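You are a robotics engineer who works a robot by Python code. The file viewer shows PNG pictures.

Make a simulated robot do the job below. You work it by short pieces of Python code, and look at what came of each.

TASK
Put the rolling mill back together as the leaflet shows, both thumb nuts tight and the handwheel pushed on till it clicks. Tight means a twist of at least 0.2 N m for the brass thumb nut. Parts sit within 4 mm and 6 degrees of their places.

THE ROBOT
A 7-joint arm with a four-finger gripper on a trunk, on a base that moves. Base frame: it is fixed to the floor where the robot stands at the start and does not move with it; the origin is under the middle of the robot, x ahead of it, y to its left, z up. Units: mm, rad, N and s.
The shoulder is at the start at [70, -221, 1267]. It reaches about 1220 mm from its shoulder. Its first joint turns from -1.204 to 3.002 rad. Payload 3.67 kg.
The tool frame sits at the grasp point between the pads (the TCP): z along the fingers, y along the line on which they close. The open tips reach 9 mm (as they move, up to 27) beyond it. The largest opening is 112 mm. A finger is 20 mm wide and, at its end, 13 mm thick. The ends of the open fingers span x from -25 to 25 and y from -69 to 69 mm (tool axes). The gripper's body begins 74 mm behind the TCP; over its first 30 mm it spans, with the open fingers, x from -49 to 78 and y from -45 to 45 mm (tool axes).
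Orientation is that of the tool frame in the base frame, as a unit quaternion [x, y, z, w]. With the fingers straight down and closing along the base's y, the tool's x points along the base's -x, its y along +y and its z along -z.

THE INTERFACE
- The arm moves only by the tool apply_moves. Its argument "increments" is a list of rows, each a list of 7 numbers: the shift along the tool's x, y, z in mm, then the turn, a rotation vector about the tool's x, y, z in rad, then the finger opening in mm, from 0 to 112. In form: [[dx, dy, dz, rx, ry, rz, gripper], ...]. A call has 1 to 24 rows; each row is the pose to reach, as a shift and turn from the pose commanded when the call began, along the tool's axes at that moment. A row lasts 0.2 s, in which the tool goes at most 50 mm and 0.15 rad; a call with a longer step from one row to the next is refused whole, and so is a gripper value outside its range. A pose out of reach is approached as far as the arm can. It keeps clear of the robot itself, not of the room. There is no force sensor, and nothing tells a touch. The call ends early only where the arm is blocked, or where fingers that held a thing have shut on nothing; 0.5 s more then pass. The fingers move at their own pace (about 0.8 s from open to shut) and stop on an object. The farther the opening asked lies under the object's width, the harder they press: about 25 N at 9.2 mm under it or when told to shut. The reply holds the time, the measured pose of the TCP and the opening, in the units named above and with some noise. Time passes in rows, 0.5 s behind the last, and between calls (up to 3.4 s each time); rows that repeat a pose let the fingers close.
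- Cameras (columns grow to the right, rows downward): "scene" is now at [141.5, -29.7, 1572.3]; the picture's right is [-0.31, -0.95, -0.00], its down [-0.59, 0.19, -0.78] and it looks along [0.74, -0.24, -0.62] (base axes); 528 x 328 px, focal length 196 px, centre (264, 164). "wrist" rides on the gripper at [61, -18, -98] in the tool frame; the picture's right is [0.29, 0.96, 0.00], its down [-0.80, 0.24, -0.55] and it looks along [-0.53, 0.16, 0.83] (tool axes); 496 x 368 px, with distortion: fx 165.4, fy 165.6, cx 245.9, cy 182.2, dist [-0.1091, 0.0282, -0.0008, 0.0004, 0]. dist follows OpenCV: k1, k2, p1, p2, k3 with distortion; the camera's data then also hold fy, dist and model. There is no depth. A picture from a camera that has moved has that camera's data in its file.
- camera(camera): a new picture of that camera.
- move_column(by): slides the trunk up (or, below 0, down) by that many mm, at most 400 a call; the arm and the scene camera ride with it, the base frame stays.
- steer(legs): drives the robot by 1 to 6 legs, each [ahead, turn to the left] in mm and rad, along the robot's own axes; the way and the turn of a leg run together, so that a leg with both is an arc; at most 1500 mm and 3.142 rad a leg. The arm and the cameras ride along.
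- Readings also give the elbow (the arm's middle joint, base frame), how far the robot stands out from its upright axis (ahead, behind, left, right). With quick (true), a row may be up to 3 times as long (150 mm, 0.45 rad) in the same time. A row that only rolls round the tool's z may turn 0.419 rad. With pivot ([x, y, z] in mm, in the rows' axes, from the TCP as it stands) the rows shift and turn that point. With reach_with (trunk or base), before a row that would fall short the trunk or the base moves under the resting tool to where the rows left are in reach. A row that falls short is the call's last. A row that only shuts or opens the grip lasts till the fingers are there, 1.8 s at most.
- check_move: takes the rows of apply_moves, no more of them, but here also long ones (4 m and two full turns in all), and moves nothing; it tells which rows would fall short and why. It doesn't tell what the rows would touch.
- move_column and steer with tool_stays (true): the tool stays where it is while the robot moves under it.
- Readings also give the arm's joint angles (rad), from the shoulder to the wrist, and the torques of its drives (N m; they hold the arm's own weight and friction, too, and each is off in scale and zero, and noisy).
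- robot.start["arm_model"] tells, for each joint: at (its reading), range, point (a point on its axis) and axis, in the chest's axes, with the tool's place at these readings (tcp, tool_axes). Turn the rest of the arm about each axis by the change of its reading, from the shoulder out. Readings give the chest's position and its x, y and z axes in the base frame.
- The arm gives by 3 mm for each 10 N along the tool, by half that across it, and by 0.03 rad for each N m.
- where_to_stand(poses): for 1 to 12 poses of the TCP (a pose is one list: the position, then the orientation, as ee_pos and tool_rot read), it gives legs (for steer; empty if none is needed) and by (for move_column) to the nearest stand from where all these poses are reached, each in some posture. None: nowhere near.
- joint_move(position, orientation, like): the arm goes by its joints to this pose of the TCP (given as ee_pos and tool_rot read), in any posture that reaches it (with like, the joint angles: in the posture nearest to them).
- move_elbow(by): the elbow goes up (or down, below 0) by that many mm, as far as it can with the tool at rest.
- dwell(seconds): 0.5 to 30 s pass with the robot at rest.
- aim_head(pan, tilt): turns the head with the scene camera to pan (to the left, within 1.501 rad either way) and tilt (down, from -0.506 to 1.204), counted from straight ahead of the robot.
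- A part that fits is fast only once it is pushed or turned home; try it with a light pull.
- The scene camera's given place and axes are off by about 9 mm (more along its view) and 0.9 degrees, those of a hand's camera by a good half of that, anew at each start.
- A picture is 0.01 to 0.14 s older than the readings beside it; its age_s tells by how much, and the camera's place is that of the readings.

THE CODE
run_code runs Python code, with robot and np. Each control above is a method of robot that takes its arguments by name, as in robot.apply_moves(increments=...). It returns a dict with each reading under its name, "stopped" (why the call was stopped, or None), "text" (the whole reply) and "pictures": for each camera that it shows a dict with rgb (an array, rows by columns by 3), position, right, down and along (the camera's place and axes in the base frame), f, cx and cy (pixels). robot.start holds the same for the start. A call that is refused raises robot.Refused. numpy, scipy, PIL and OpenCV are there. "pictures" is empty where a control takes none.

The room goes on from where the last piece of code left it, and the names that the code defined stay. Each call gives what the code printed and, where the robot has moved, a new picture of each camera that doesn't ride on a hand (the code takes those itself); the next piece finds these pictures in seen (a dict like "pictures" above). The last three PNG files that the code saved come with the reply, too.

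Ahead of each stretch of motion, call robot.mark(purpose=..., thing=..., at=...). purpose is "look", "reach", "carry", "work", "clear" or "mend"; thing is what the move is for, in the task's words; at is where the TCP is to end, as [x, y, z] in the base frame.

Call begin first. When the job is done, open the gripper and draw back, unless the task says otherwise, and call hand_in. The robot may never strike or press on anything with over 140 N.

Request:
begin()

```text
The code runs in /workdir/runs/start0.
clock: 0.0
ee_pos: [587.2, 125.8, 1202.6]
tool_rot: [-0.001, 1.0, -0.001, 0.0]
opening: 111.6
joint angles: [2.681, -0.087, 0.674, 1.899, -0.293, -0.846, 0.846]
joint torques: [31.63, 11.79, 4.82, -11.65, 0.26, 0.53, -0.13]
elbow: [325.0, -151.1, 1715.4]
trunk travel left (down, up): [-715.0, 125.0]
robot x, y, heading: [-2.5, 1.6, -0.002]
stands out: [656.0, 280.0, 300.0, 300.0]
chest position: [0.7, -1.4, 1265.5]
chest axes: [[1.0, 0.0, -0.0001], [0.0, 1.0, 0.0001], [0.0001, -0.0001, 1.0]]
head pan, tilt: [-0.312, 0.674]
at 0 s; pictures: scene
```

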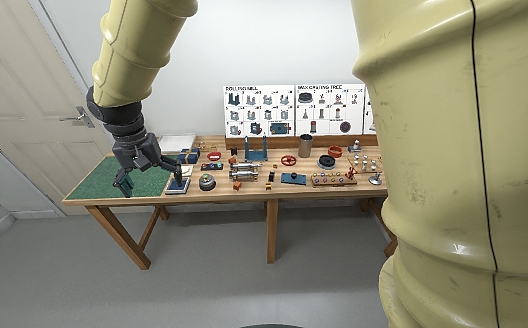

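```python
from PIL import Image
import cv2
print(robot.start.keys())
print(robot.start['text'])
print(robot.start['arm_model'])
p=robot.camera(camera='scene')
print(p['text'])
s=p['pictures']['scene']
print({k:v for k,v in s.items() if k!='rgb'})
Image.fromarray(s['rgb']).crop((160,70,400,210)).resize((1440,840),Image.LANCZOS).save('s0.png')
w=robot.camera(camera='wrist')['pictures']['wrist']
print({k:v for k,v in w.items() if k!='rgb'})
Image.fromarray(w['rgb']).resize((992,736),Image.LANCZOS).save('w0.png')
```

```text
dict_keys(['stopped', 'text', 'clock', 'ee_pos', 'tool_rot', 'opening', 'joint angles', 'joint torques', 'elbow', 'trunk travel left (down, up)', 'robot x, y, heading', 'stands out', 'chest position', 'chest axes', 'head pan, tilt', 'pictures', 'arm_model'])
clock: 0.0
ee_pos: [587.2, 125.8, 1202.6]
tool_rot: [-0.001, 1.0, -0.001, 0.0]
opening: 111.6
joint angles: [2.681, -0.087, 0.674, 1.899, -0.293, -0.846, 0.846]
joint torques: [31.63, 11.79, 4.82, -11.65, 0.26, 0.53, -0.13]
elbow: [325.0, -151.1, 1715.4]
trunk travel left (down, up): [-715.0, 125.0]
robot x, y, heading: [-2.5, 1.6, -0.002]
stands out: [656.0, 280.0, 300.0, 300.0]
chest position: [0.7, -1.4, 1265.5]
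chest axes: [[1.0, 0.0, -0.0001], [0.0, 1.0, 0.0001], [0.0001, -0.0001, 1.0]]
head pan, tilt: [-0.312, 0.674]
{'at': [2.68048, -0.08744, 0.67405, 1.89944, -0.29356, -0.84579, 0.84614], 'range': [[-1.15192, 2.96706], [-0.40143, 2.56563], [-2.56563, 2.56563], [0.03491, 2.51327], [-2.86234, 2.86234], [-2.00713, 2.00713], [-3.00197, 3.00197]], 'point': [[69.8, -136.0, 0.1], [69.8, -221.3, 0.1], [138.9, -207.7, 139.3], [324.9, -153.2, 449.6], [424.5, -56.8, 373.9], [586.5, 126.1, 157.5], [586.5, 126.1, 102.5]], 'axis': [[0.0, -1.0, 0.0001], [0.8956, -0.0001, -0.4448], [0.4431, 0.0874, 0.8922], [-0.5893, 0.7783, 0.2165], [0.4964, 0.5602, -0.6631], [0.7486, -0.663, 0.0002], [0.0002, -0.0001, -1.0]], 'slides': [False, False, False, False, False, False, False], 'tcp': [586.5, 126.1, -64.0], 'tool_axes': [[-1.0, 0.0001, -0.0002], [0.0001, 1.0, -0.0001], [0.0002, -0.0001, -1.0]]}
taken
{'position': array([ 141.5,  -29.7, 1572.3]), 'right': array([-3.075e-01, -9.515e-01, -1.000e-04]), 'down': array([-0.594 ,  0.1921, -0.7812]), 'along': array([ 0.7433, -0.2402, -0.6243]), 'f': 196.3, 'cx': 264.0, 'cy': 164.0, 'age_s': 0.044}
{'position': array([ 525.9,  107.5, 1300.4]), 'right': array([-2.878e-01,  9.577e-01,  3.000e-04]), 'down': array([0.7973, 0.2395, 0.5541]), 'along': array([ 0.5305,  0.1597, -0.8324]), 'f': 165.4, 'cx': 245.9, 'cy': 182.2, 'fy': 165.6, 'dist': array([-0.1091,  0.0282, -0.0008,  0.0004,  0.    ]), 'model': 'radial', 'age_s': 0.033}
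at 0 s; pictures: s0.png, w0.png
```

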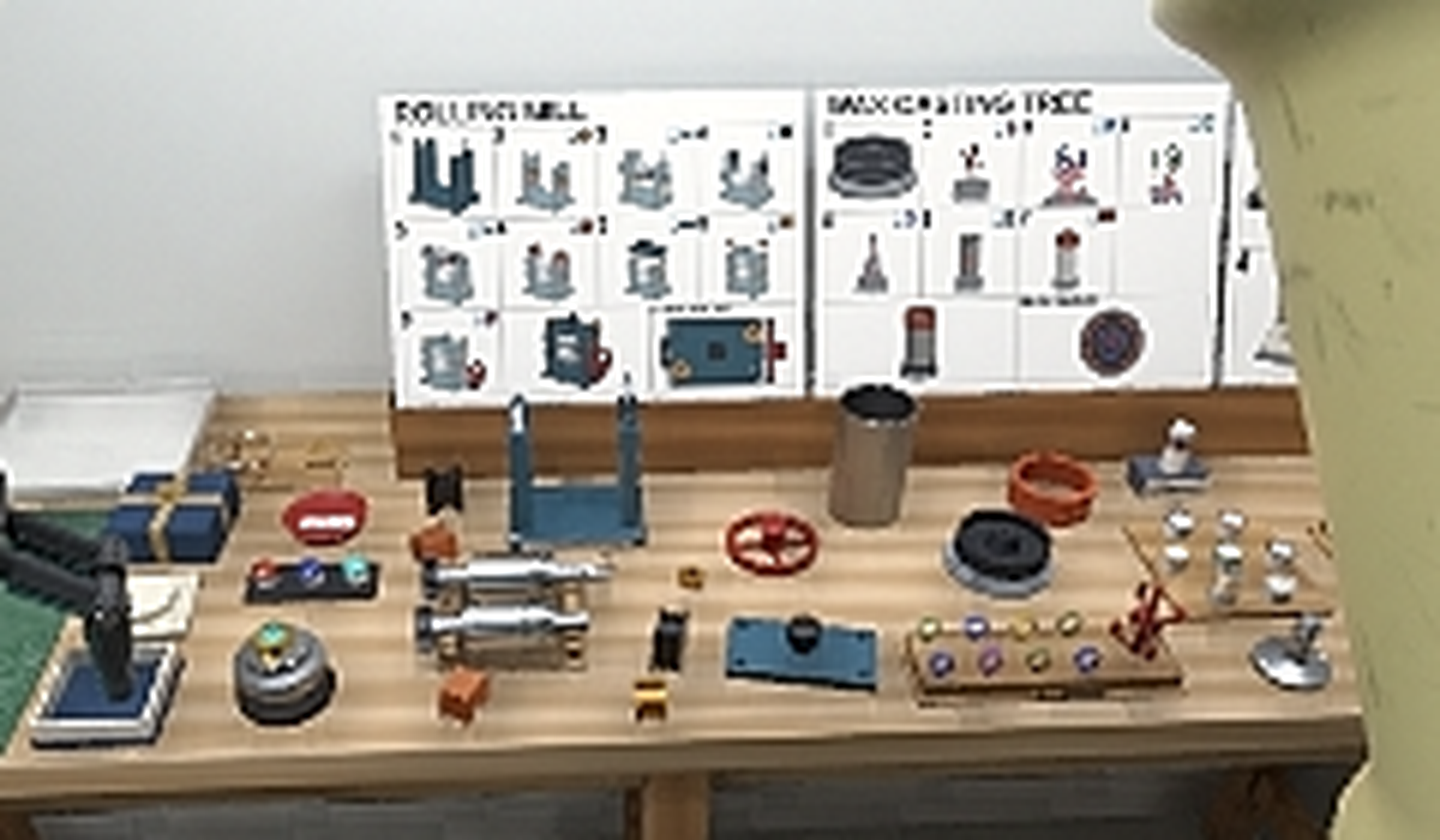

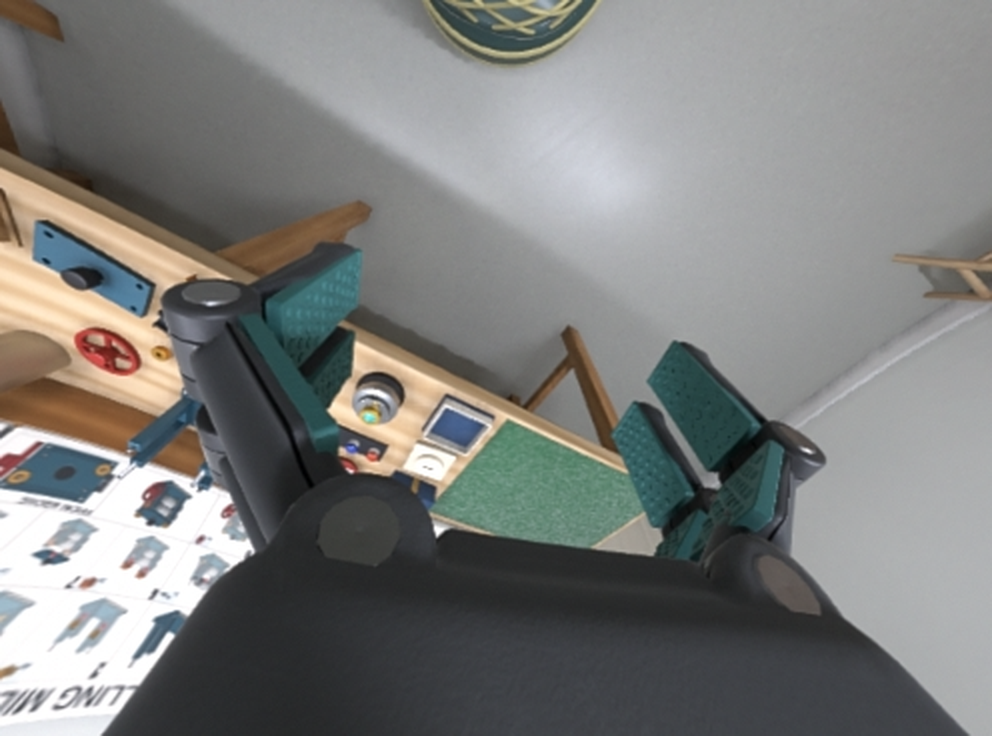

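```python
from scipy.spatial.transform import Rotation as Rot
np.set_printoptions(precision=3,suppress=True,linewidth=160)
def Kof(c): return np.array([[c['f'],0,c['cx']],[0,c.get('fy',c['f']),c['cy']],[0,0,1.]])
def Dof(c): return np.array(c.get('dist',np.zeros(5)),float)
def Rof(c): return np.array([c['right'],c['down'],c['along']]).T
def ray(c,u,v):
    p=cv2.undistortPointsIter(np.array([[[u,v]]],float),Kof(c),Dof(c),None,None,(3,100,1e-9))[0,0]
    d=Rof(c)@np.array([p[0],p[1],1.]); return np.array(c['position'],float),d/np.linalg.norm(d)
def onz(c,u,v,z):
    o,d=ray(c,u,v); return o+d*(z-o[2])/d[2]
def proj(c,P):
    P=np.atleast_2d(np.array(P,float)); q=(P-c['position'])@Rof(c)
    x=q[:,0]/q[:,2]; y=q[:,1]/q[:,2]; k1,k2,p1,p2,k3=Dof(c); r2=x*x+y*y
    s=1+k1*r2+k2*r2*r2+k3*r2**3
    xd=x*s+2*p1*x*y+p2*(r2+2*x*x); yd=y*s+p1*(r2+2*y*y)+2*p2*x*y
    K=Kof(c); uv=np.stack([K[0,0]*xd+K[0,2],K[1,1]*yd+K[1,2]],1)
    uv[q[:,2]<=1]=-1e4
    return uv
def tri(obs):
    A=np.zeros((3,3));b=np.zeros(3);rs=[]
    for c,u,v in obs:
        o,d=ray(c,u,v);M=np.eye(3)-np.outer(d,d);A+=M;b+=M@o;rs.append((o,M))
    P=np.linalg.solve(A,b); return P,[round(float(np.linalg.norm(M@(P-o))),1) for o,M in rs]
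def snap(name,n=6):
    ps=[robot.camera(camera=name)['pictures'][name] for _ in range(n)]
    c=dict(ps[-1]); c['rgb']=np.mean([p['rgb'].astype(float) for p in ps],0)
    for k in ['position','right','down','along']: c[k]=np.mean([p[k] for p in ps],0)
    return c
print(tri([(s,288.7,160.5),(w,53.5,175.5)]))
print(tri([(s,160+803/6,70+630/6),(w,39,139)]))
print(tri([(s,160+690/6,70+576/6),(w,81,176.5)]))
print(tri([(s,160+273/6,70+636/6),(w,185,207)]))
r=robot.camera(camera='scene'); print({k:v for k,v in r.items() if k!='pictures'})
```

```text
(array([ 968.96 , -450.222,  865.037]), [0.8, 0.8])
(array([ 817.771, -411.184,  889.457]), [1.2, 1.2])
(array([ 947.227, -356.065,  862.708]), [1.6, 1.6])
(array([913.534,  24.152, 920.854]), [1.5, 1.5])
{'stopped': None, 'text': 'taken', 'taken': ''}
at 0 s; pictures: none, as the robot has not moved
```

```python
from PIL import ImageDraw
def u8(a): return np.clip(a,0,255).astype(np.uint8)
def warp(c,O,U,V,W,H):
    jj,ii=np.meshgrid(np.arange(W),np.arange(H))
    P=np.array(O,float)+jj.reshape(-1,1)*np.array(U,float)+ii.reshape(-1,1)*np.array(V,float)
    uv=proj(c,P).astype(np.float32).reshape(H,W,2)
    return cv2.remap(c['rgb'].astype(np.float32),uv[...,0],uv[...,1],cv2.INTER_CUBIC)
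def plan(c,z,x0,x1,y0,y1,sc,fn,grid=100):
    W=int((y1-y0)*sc);H=int((x1-x0)*sc)
    im=Image.fromarray(u8(warp(c,[x1,y1,z],[0,-1/sc,0],[-1/sc,0,0],W,H)));d=ImageDraw.Draw(im,'RGBA')
    for x in range(int(np.ceil(x0/grid))*grid,int(x1),grid):
        d.line([(0,(x1-x)*sc),(W,(x1-x)*sc)],fill=(0,255,255,90));d.text((2,(x1-x)*sc),str(x),fill=(255,0,0,255))
    for y in range(int(np.ceil(y0/grid))*grid,int(y1),grid):
        d.line([((y1-y)*sc,0),((y1-y)*sc,H)],fill=(0,255,255,90));d.text(((y1-y)*sc,2),str(y),fill=(255,0,0,255))
    im.save(fn)
S0=snap('scene',10);W0=snap('wrist',10)
plan(S0,855,500,1400,-900,500,1,'plan.png')
print(np.abs(S0['rgb']-s['rgb']).mean(),np.abs(W0['rgb']-w['rgb']).mean())
Image.fromarray(u8(S0['rgb'])).crop((215,80,305,145)).resize((1260,910),Image.BICUBIC).save('s0.png')
Image.fromarray(u8(W0['rgb'])).crop((0,190,150,368)).rotate(180).resize((900,1068),Image.BICUBIC).save('w0.png')
```

```text
0.6336799781350082 3.449756384408602
at 0 s; pictures: plan.png, s0.png, w0.png
```

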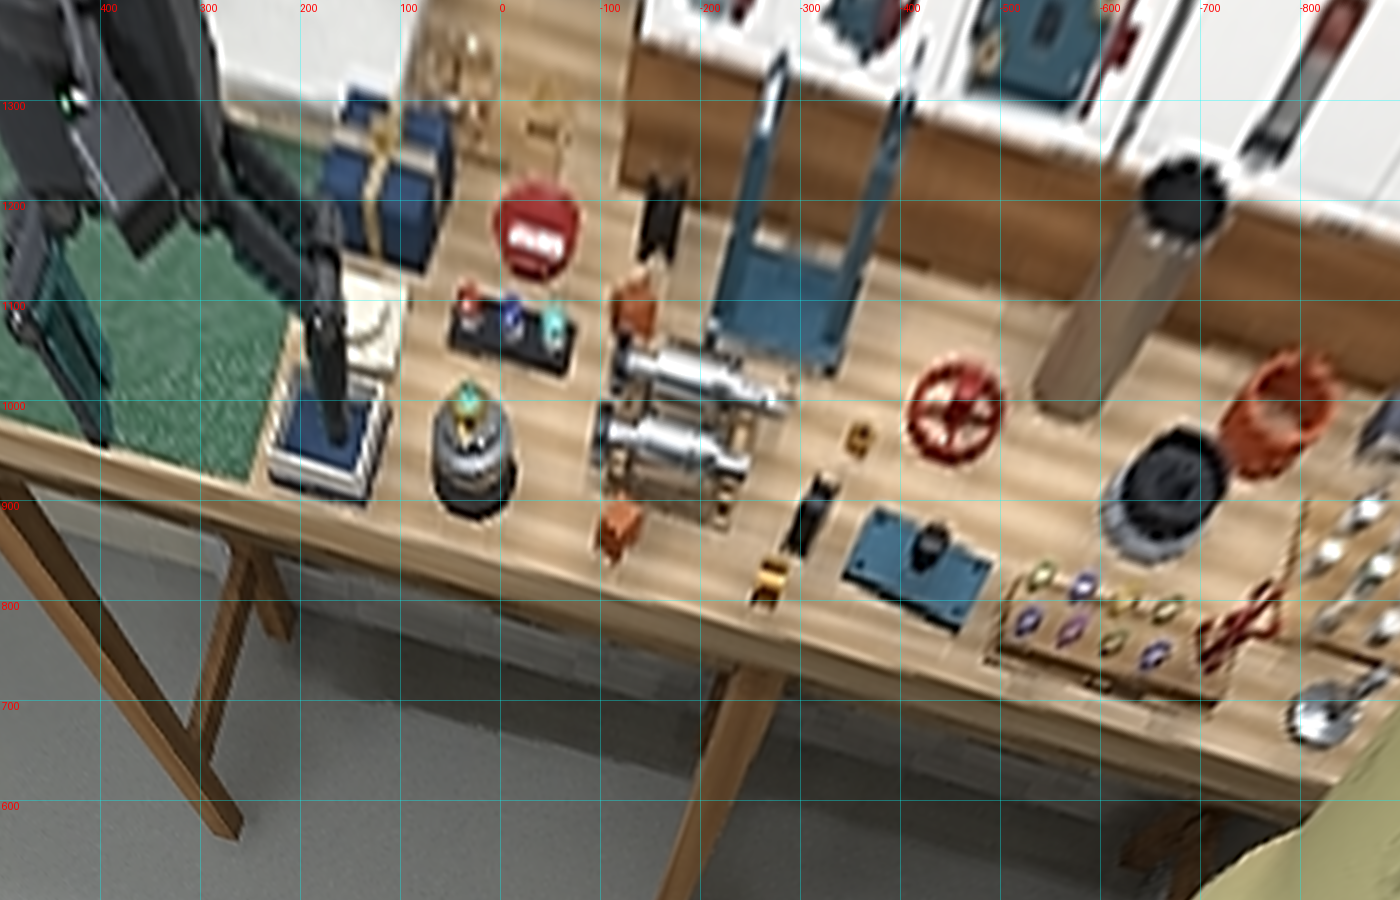

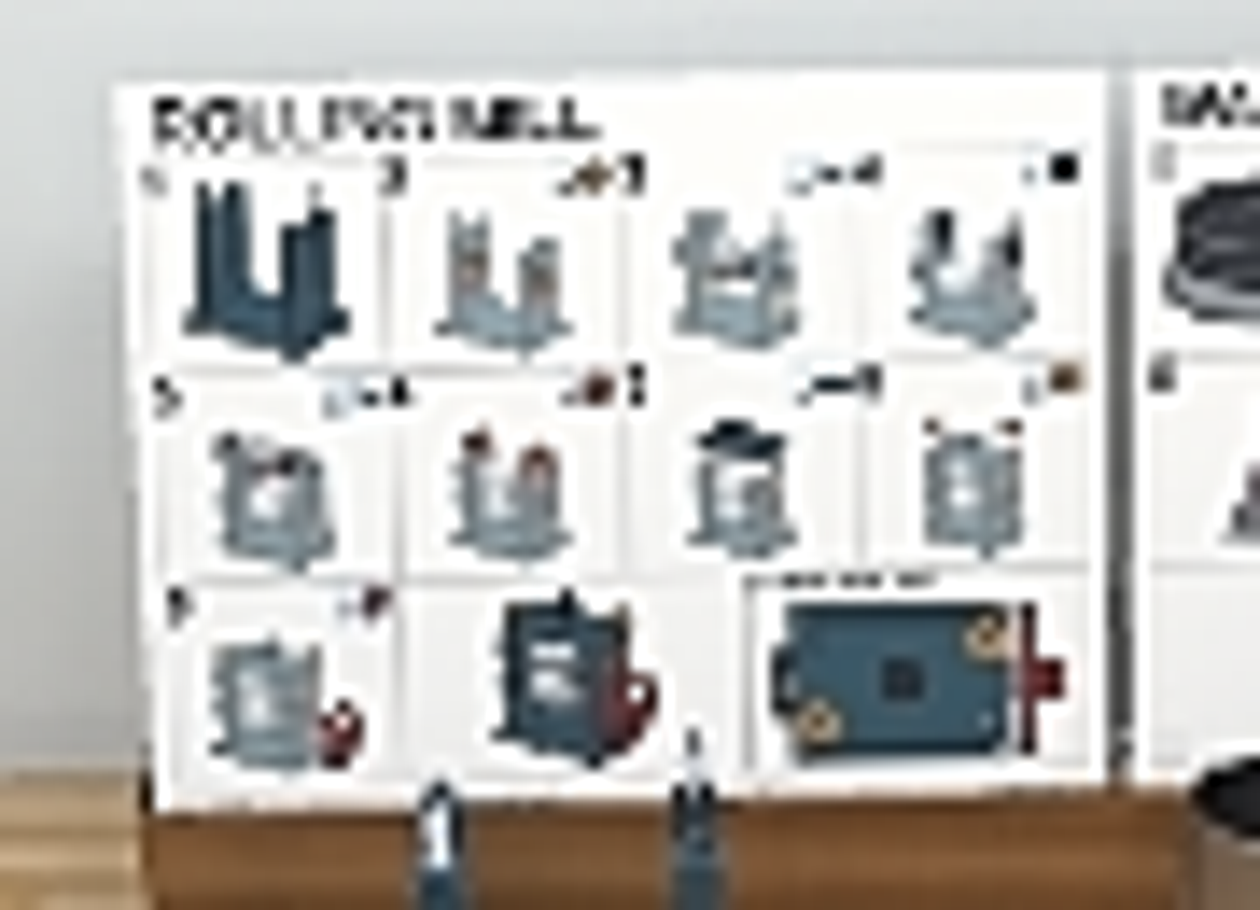

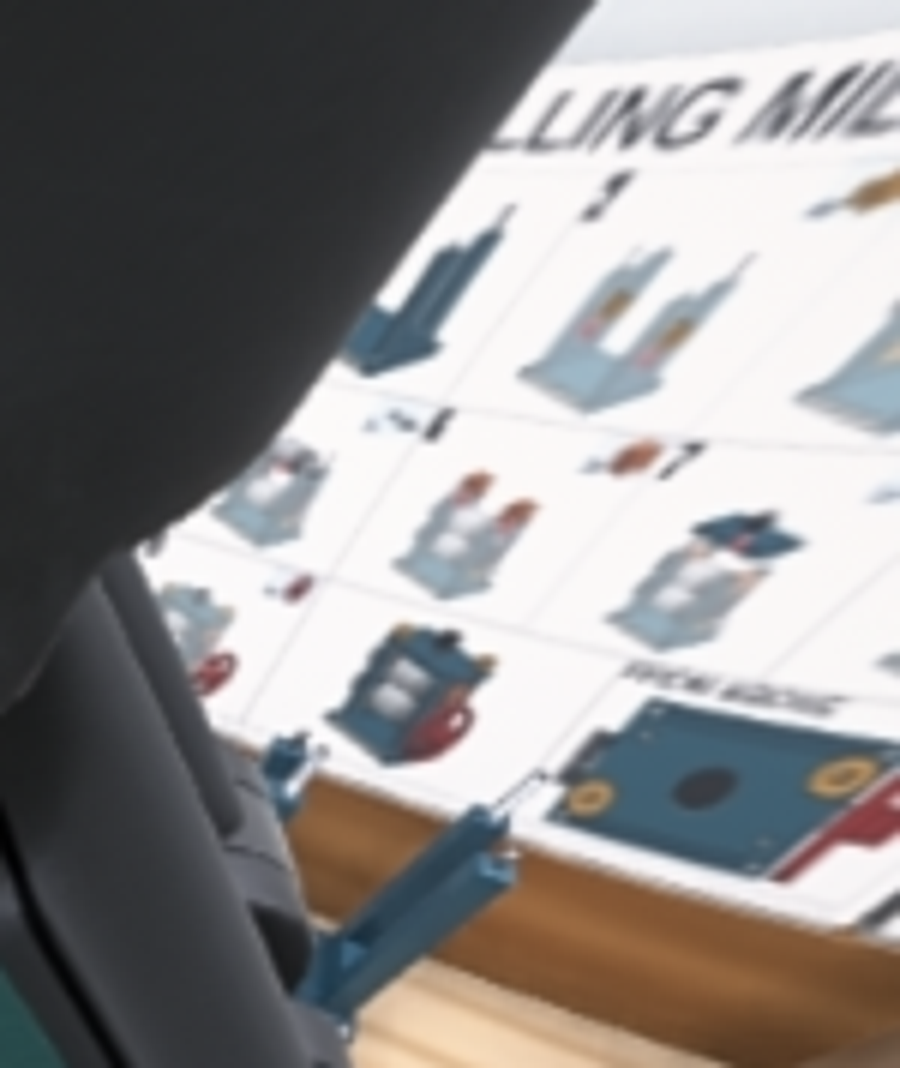

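```python
robot.mark(purpose='reach',thing='rolling mill parts',at=[980,-82,1202])
r=robot.steer(legs=[[390,-0.264]]);print(r['text'])
r=robot.aim_head(pan=-0.05,tilt=0.80);print(r['text'])
S1=snap('scene',10);W1=snap('wrist',10)
Image.fromarray(u8(S1['rgb'])).crop((150,60,390,260)).resize((1200,1000),Image.BICUBIC).save('s0.png')
Image.fromarray(u8(W1['rgb'])).rotate(180).resize((1488,1104),Image.BICUBIC).save('w0.png')
```

```text
clock: 3.1
ee_pos: [996.4, -80.1, 1202.0]
tool_rot: [0.129, 0.992, 0.0, -0.001]
opening: 111.6
joint angles: [2.681, -0.087, 0.674, 1.899, -0.293, -0.846, 0.846]
joint torques: [31.35, 12.23, 4.85, -11.52, 0.21, 0.61, 0.02]
elbow: [674.1, -286.0, 1717.4]
trunk travel left (down, up): [-715.0, 125.0]
robot x, y, heading: [394.6, -54.1, -0.259]
stands out: [655.0, 280.0, 300.0, 300.0]
chest position: [397.3, -52.0, 1266.4]
chest axes: [[0.9666, -0.2564, 0.0004], [0.2564, 0.9666, 0.0002], [-0.0004, 0.0, 1.0]]
head pan, tilt: [-0.312, 0.674]
clock: 4.3
ee_pos: [997.9, -78.7, 1202.8]
tool_rot: [0.129, 0.992, 0.0, -0.001]
opening: 111.6
joint angles: [2.681, -0.087, 0.674, 1.899, -0.293, -0.846, 0.846]
joint torques: [31.43, 12.39, 5.25, -11.5, 0.42, 0.44, -0.07]
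elbow: [672.0, -281.5, 1713.2]
trunk travel left (down, up): [-715.0, 125.0]
robot x, y, heading: [394.5, -54.1, -0.259]
stands out: [656.0, 280.0, 300.0, 300.0]
chest position: [398.7, -52.9, 1267.9]
chest axes: [[0.9666, -0.2564, -0.0002], [0.2564, 0.9666, 0.0001], [0.0002, -0.0002, 1.0]]
head pan, tilt: [-0.052, 0.799]
at 4 s; pictures: scene, s0.png, w0.png
```

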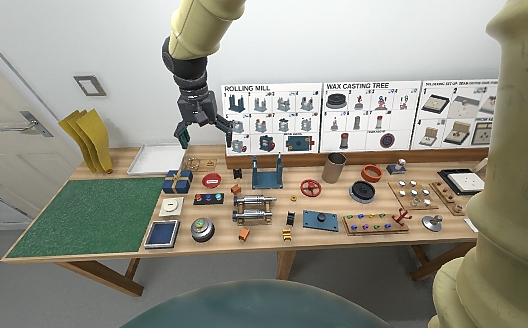

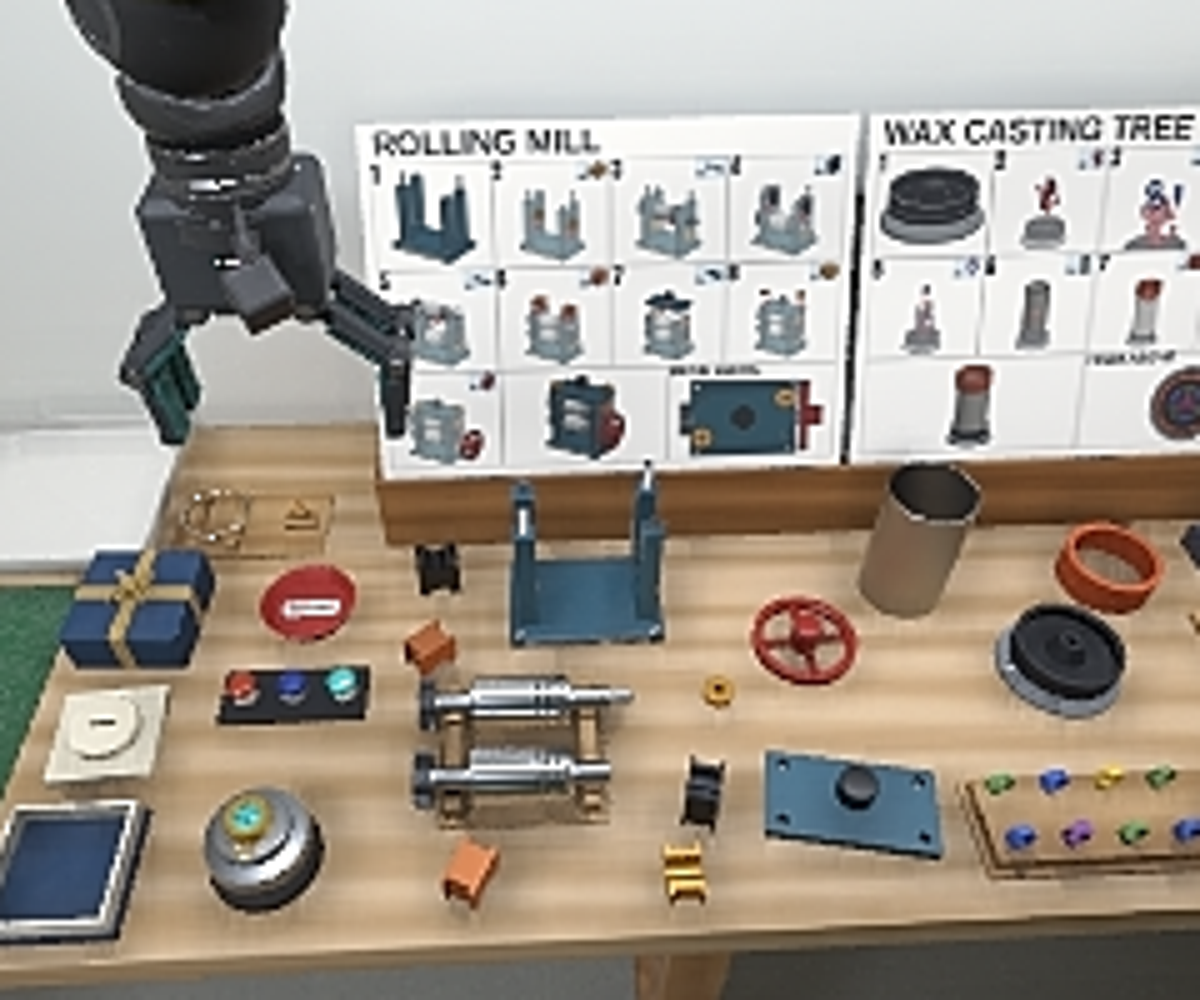

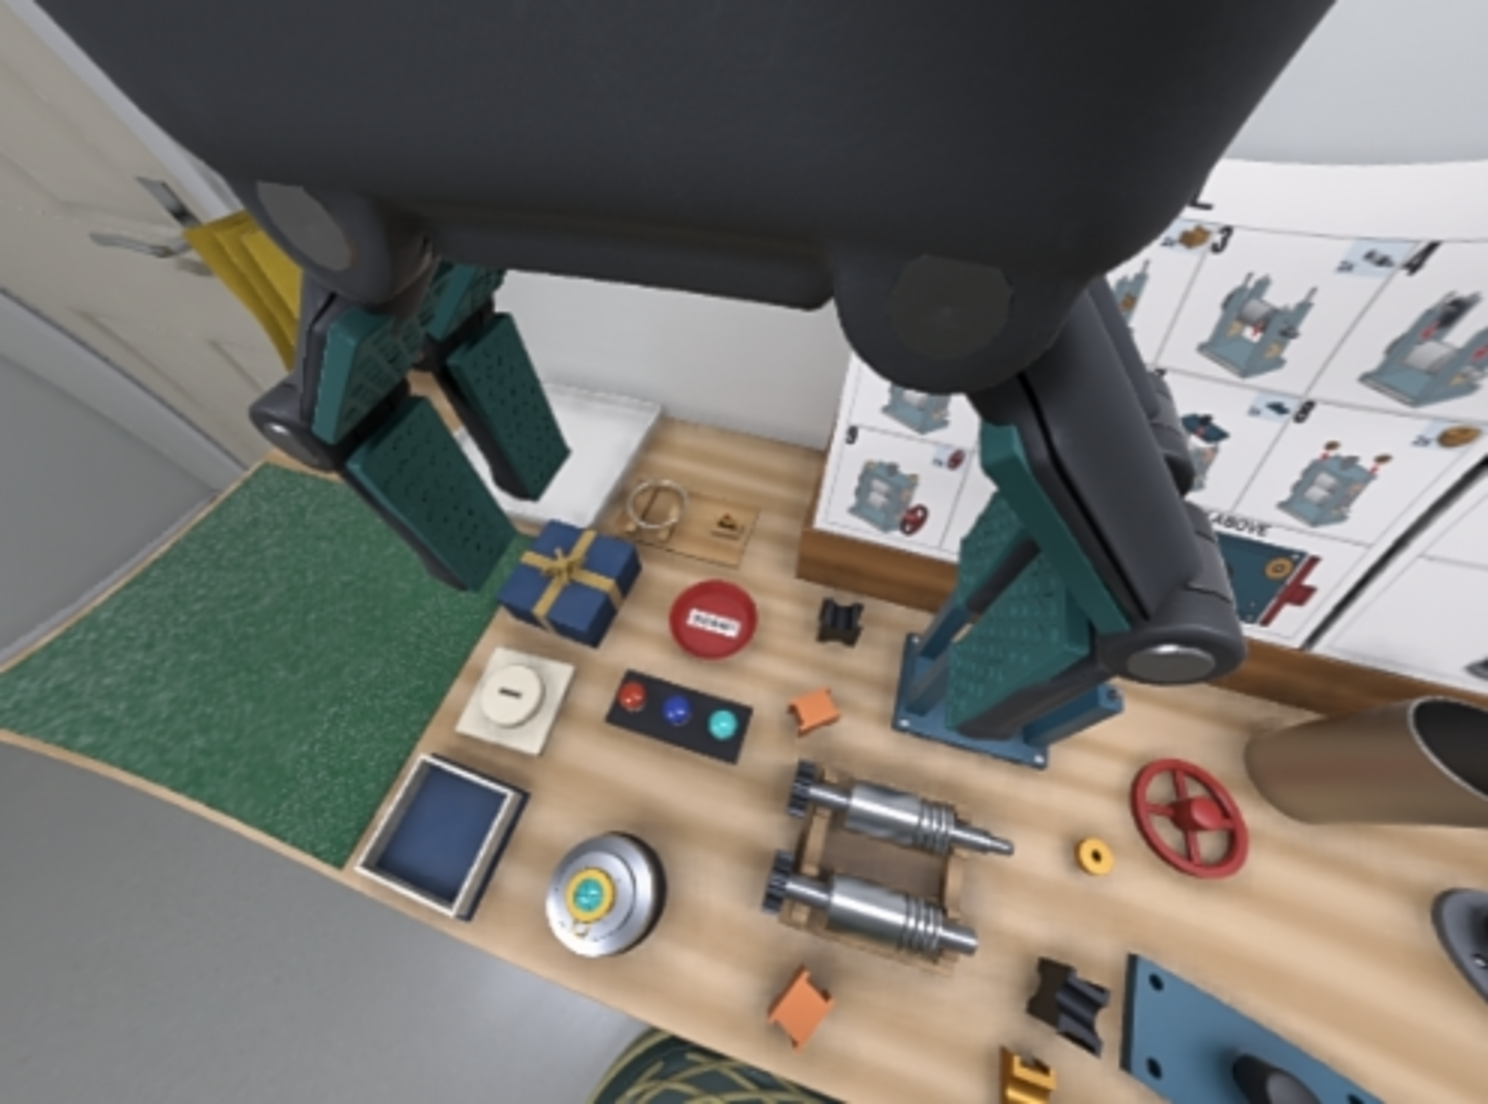

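```python
TH=-0.262
ea=np.array([np.cos(TH),np.sin(TH),0]);eb=np.array([-np.sin(TH),np.cos(TH),0]);ez=np.array([0,0,1.])
def B(a,b,z): return a*ea+b*eb+z*ez
def toB(P): P=np.array(P,float); return np.stack([P@ea,P@eb,P@ez],-1)
def planB(c,z,a0,a1,b0,b1,sc,fn=None,grid=50):
    W=int((b1-b0)*sc);H=int((a1-a0)*sc)
    im=Image.fromarray(u8(warp(c,B(a1,b1,z),-eb/sc,-ea/sc,W,H)));d=ImageDraw.Draw(im,'RGBA')
    for x in range(int(np.ceil(a0/grid))*grid,int(a1),grid):
        d.line([(0,(a1-x)*sc),(W,(a1-x)*sc)],fill=(0,255,255,70));d.text((2,(a1-x)*sc),str(x),fill=(255,0,0,255))
    for y in range(int(np.ceil(b0/grid))*grid,int(b1),grid):
        d.line([((b1-y)*sc,0),((b1-y)*sc,H)],fill=(0,255,255,70));d.text(((b1-y)*sc,2),str(y),fill=(255,0,0,255))
    if fn: im.save(fn)
    return im
planB(W1,855,800,1300,-200,500,2,'plan.png')
Image.fromarray(u8(S1['rgb'])).crop((0,100,264,280)).resize((1584,1080),Image.BICUBIC).save('s0.png')
Image.fromarray(u8(S1['rgb'])).crop((264,70,528,260)).resize((1584,1140),Image.BICUBIC).save('s1.png')
ps=[robot.camera(camera='wrist')['pictures']['wrist'] for _ in range(6)]
for p in ps: print(p['position'],p['along'],p['right'])
```

```text
[ 934.6  -82.  1300.6] [ 0.554  0.018 -0.832] [-0.032  1.     0.   ]
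[ 934.6  -82.  1300.6] [ 0.554  0.018 -0.832] [-0.032  1.     0.   ]
[ 934.6  -82.  1300.6] [ 0.554  0.018 -0.832] [-0.032  1.     0.   ]
[ 934.6  -82.  1300.6] [ 0.554  0.018 -0.832] [-0.032  1.     0.   ]
[ 934.6  -82.  1300.6] [ 0.554  0.018 -0.832] [-0.032  1.     0.   ]
[ 934.6  -82.  1300.6] [ 0.554  0.018 -0.832] [-0.032  1.     0.   ]
at 4 s; pictures: plan.png, s0.png, s1.png
```

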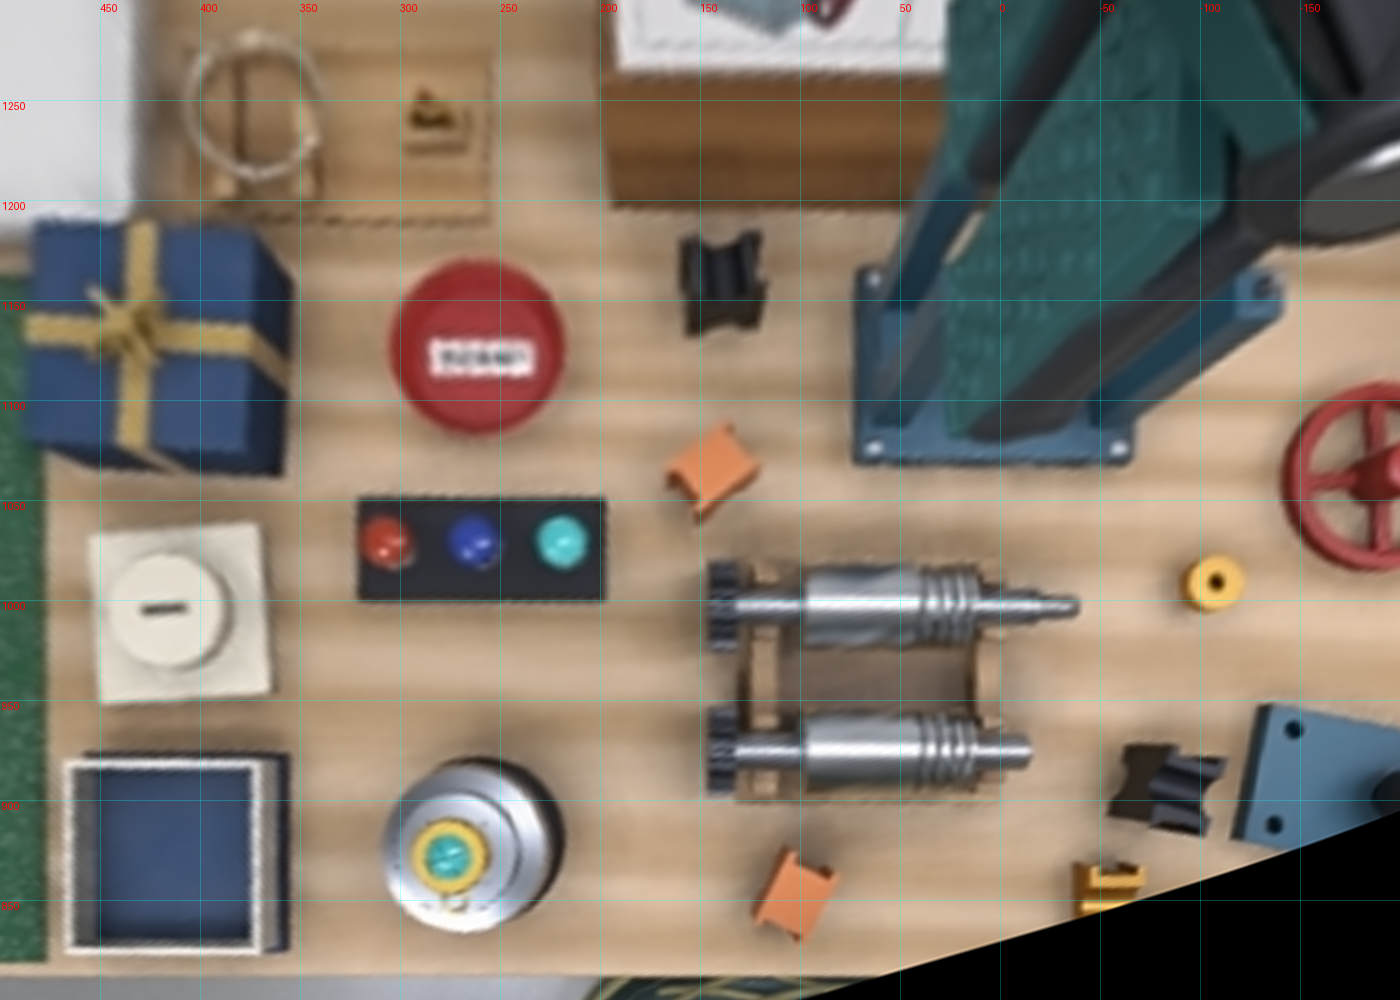

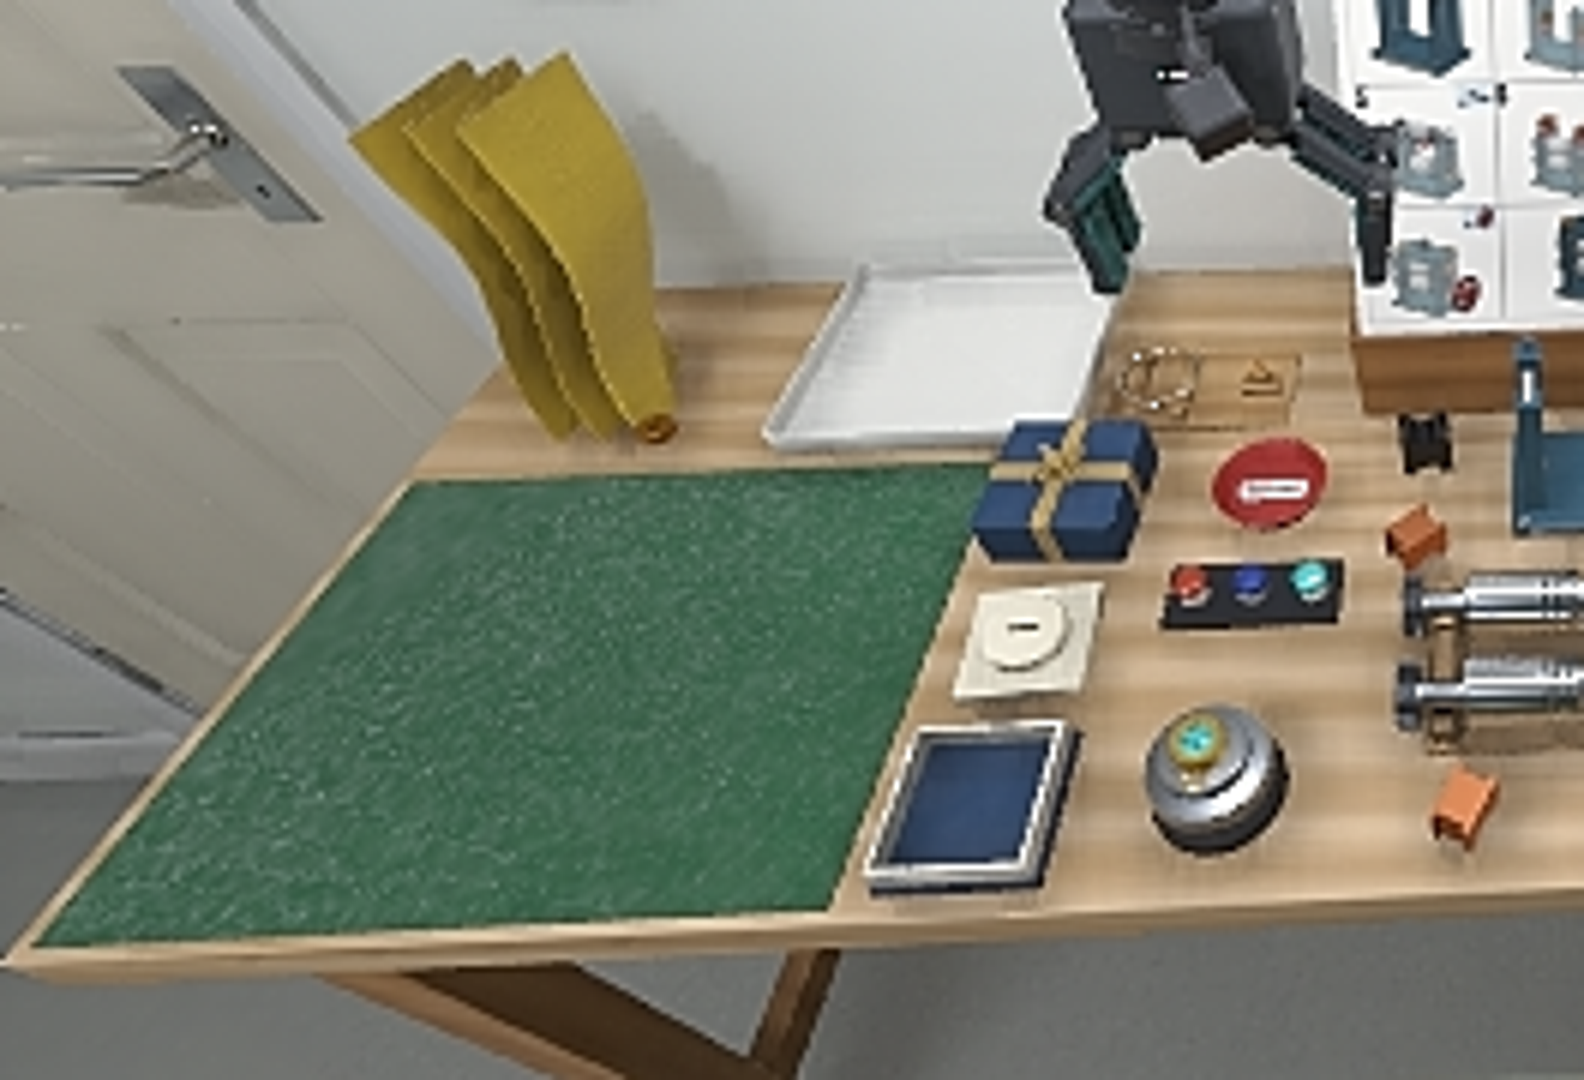

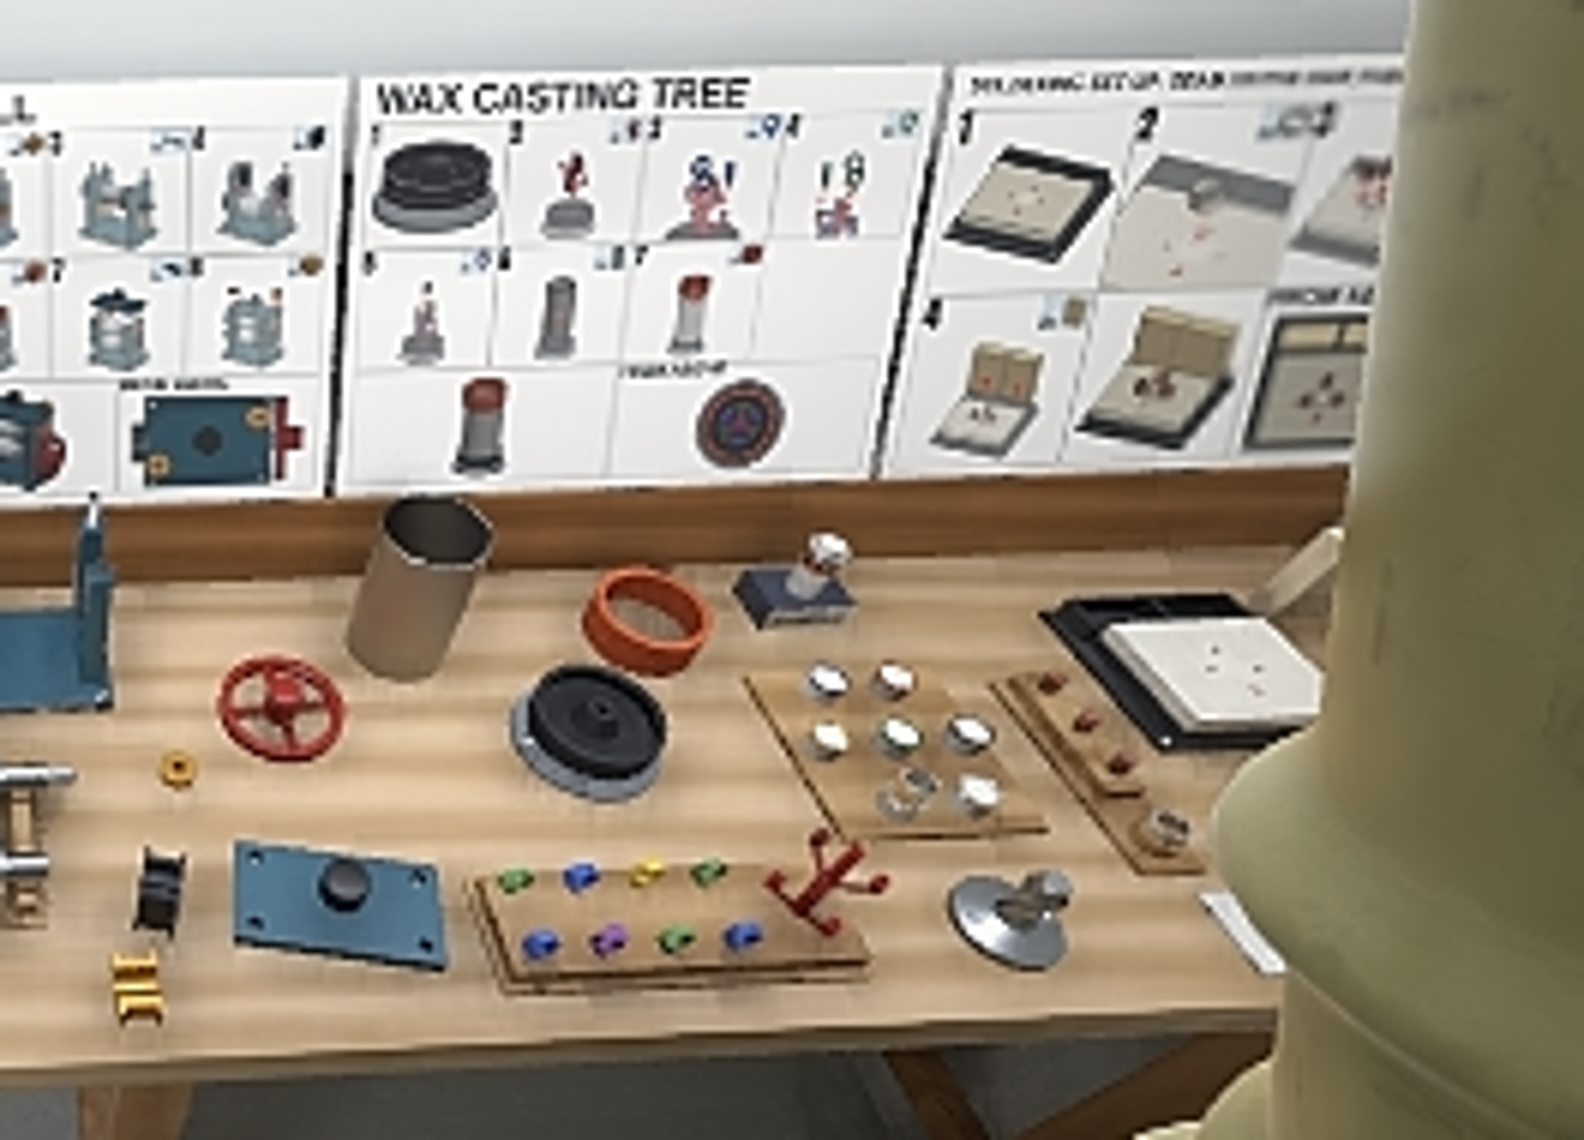

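```python
def crop(c,box,k,fn,rot=0):
    im=Image.fromarray(u8(c['rgb'])).crop(box); im=im.resize((int(im.width*k),int(im.height*k)),Image.BICUBIC)
    if rot: im=im.rotate(rot,expand=True)
    im.save(fn)
print(toB(onz(S1,109.2,171.3,862)))
crop(S1,(50,100,140,190),11,'s0.png')
crop(S1,(225,140,305,200),14,'s1.png')
crop(W1,(0,50,200,220),6,'w0.png',180)
```

```text
[1203.164  757.916  862.   ]
at 4 s; pictures: s0.png, s1.png, w0.png
```

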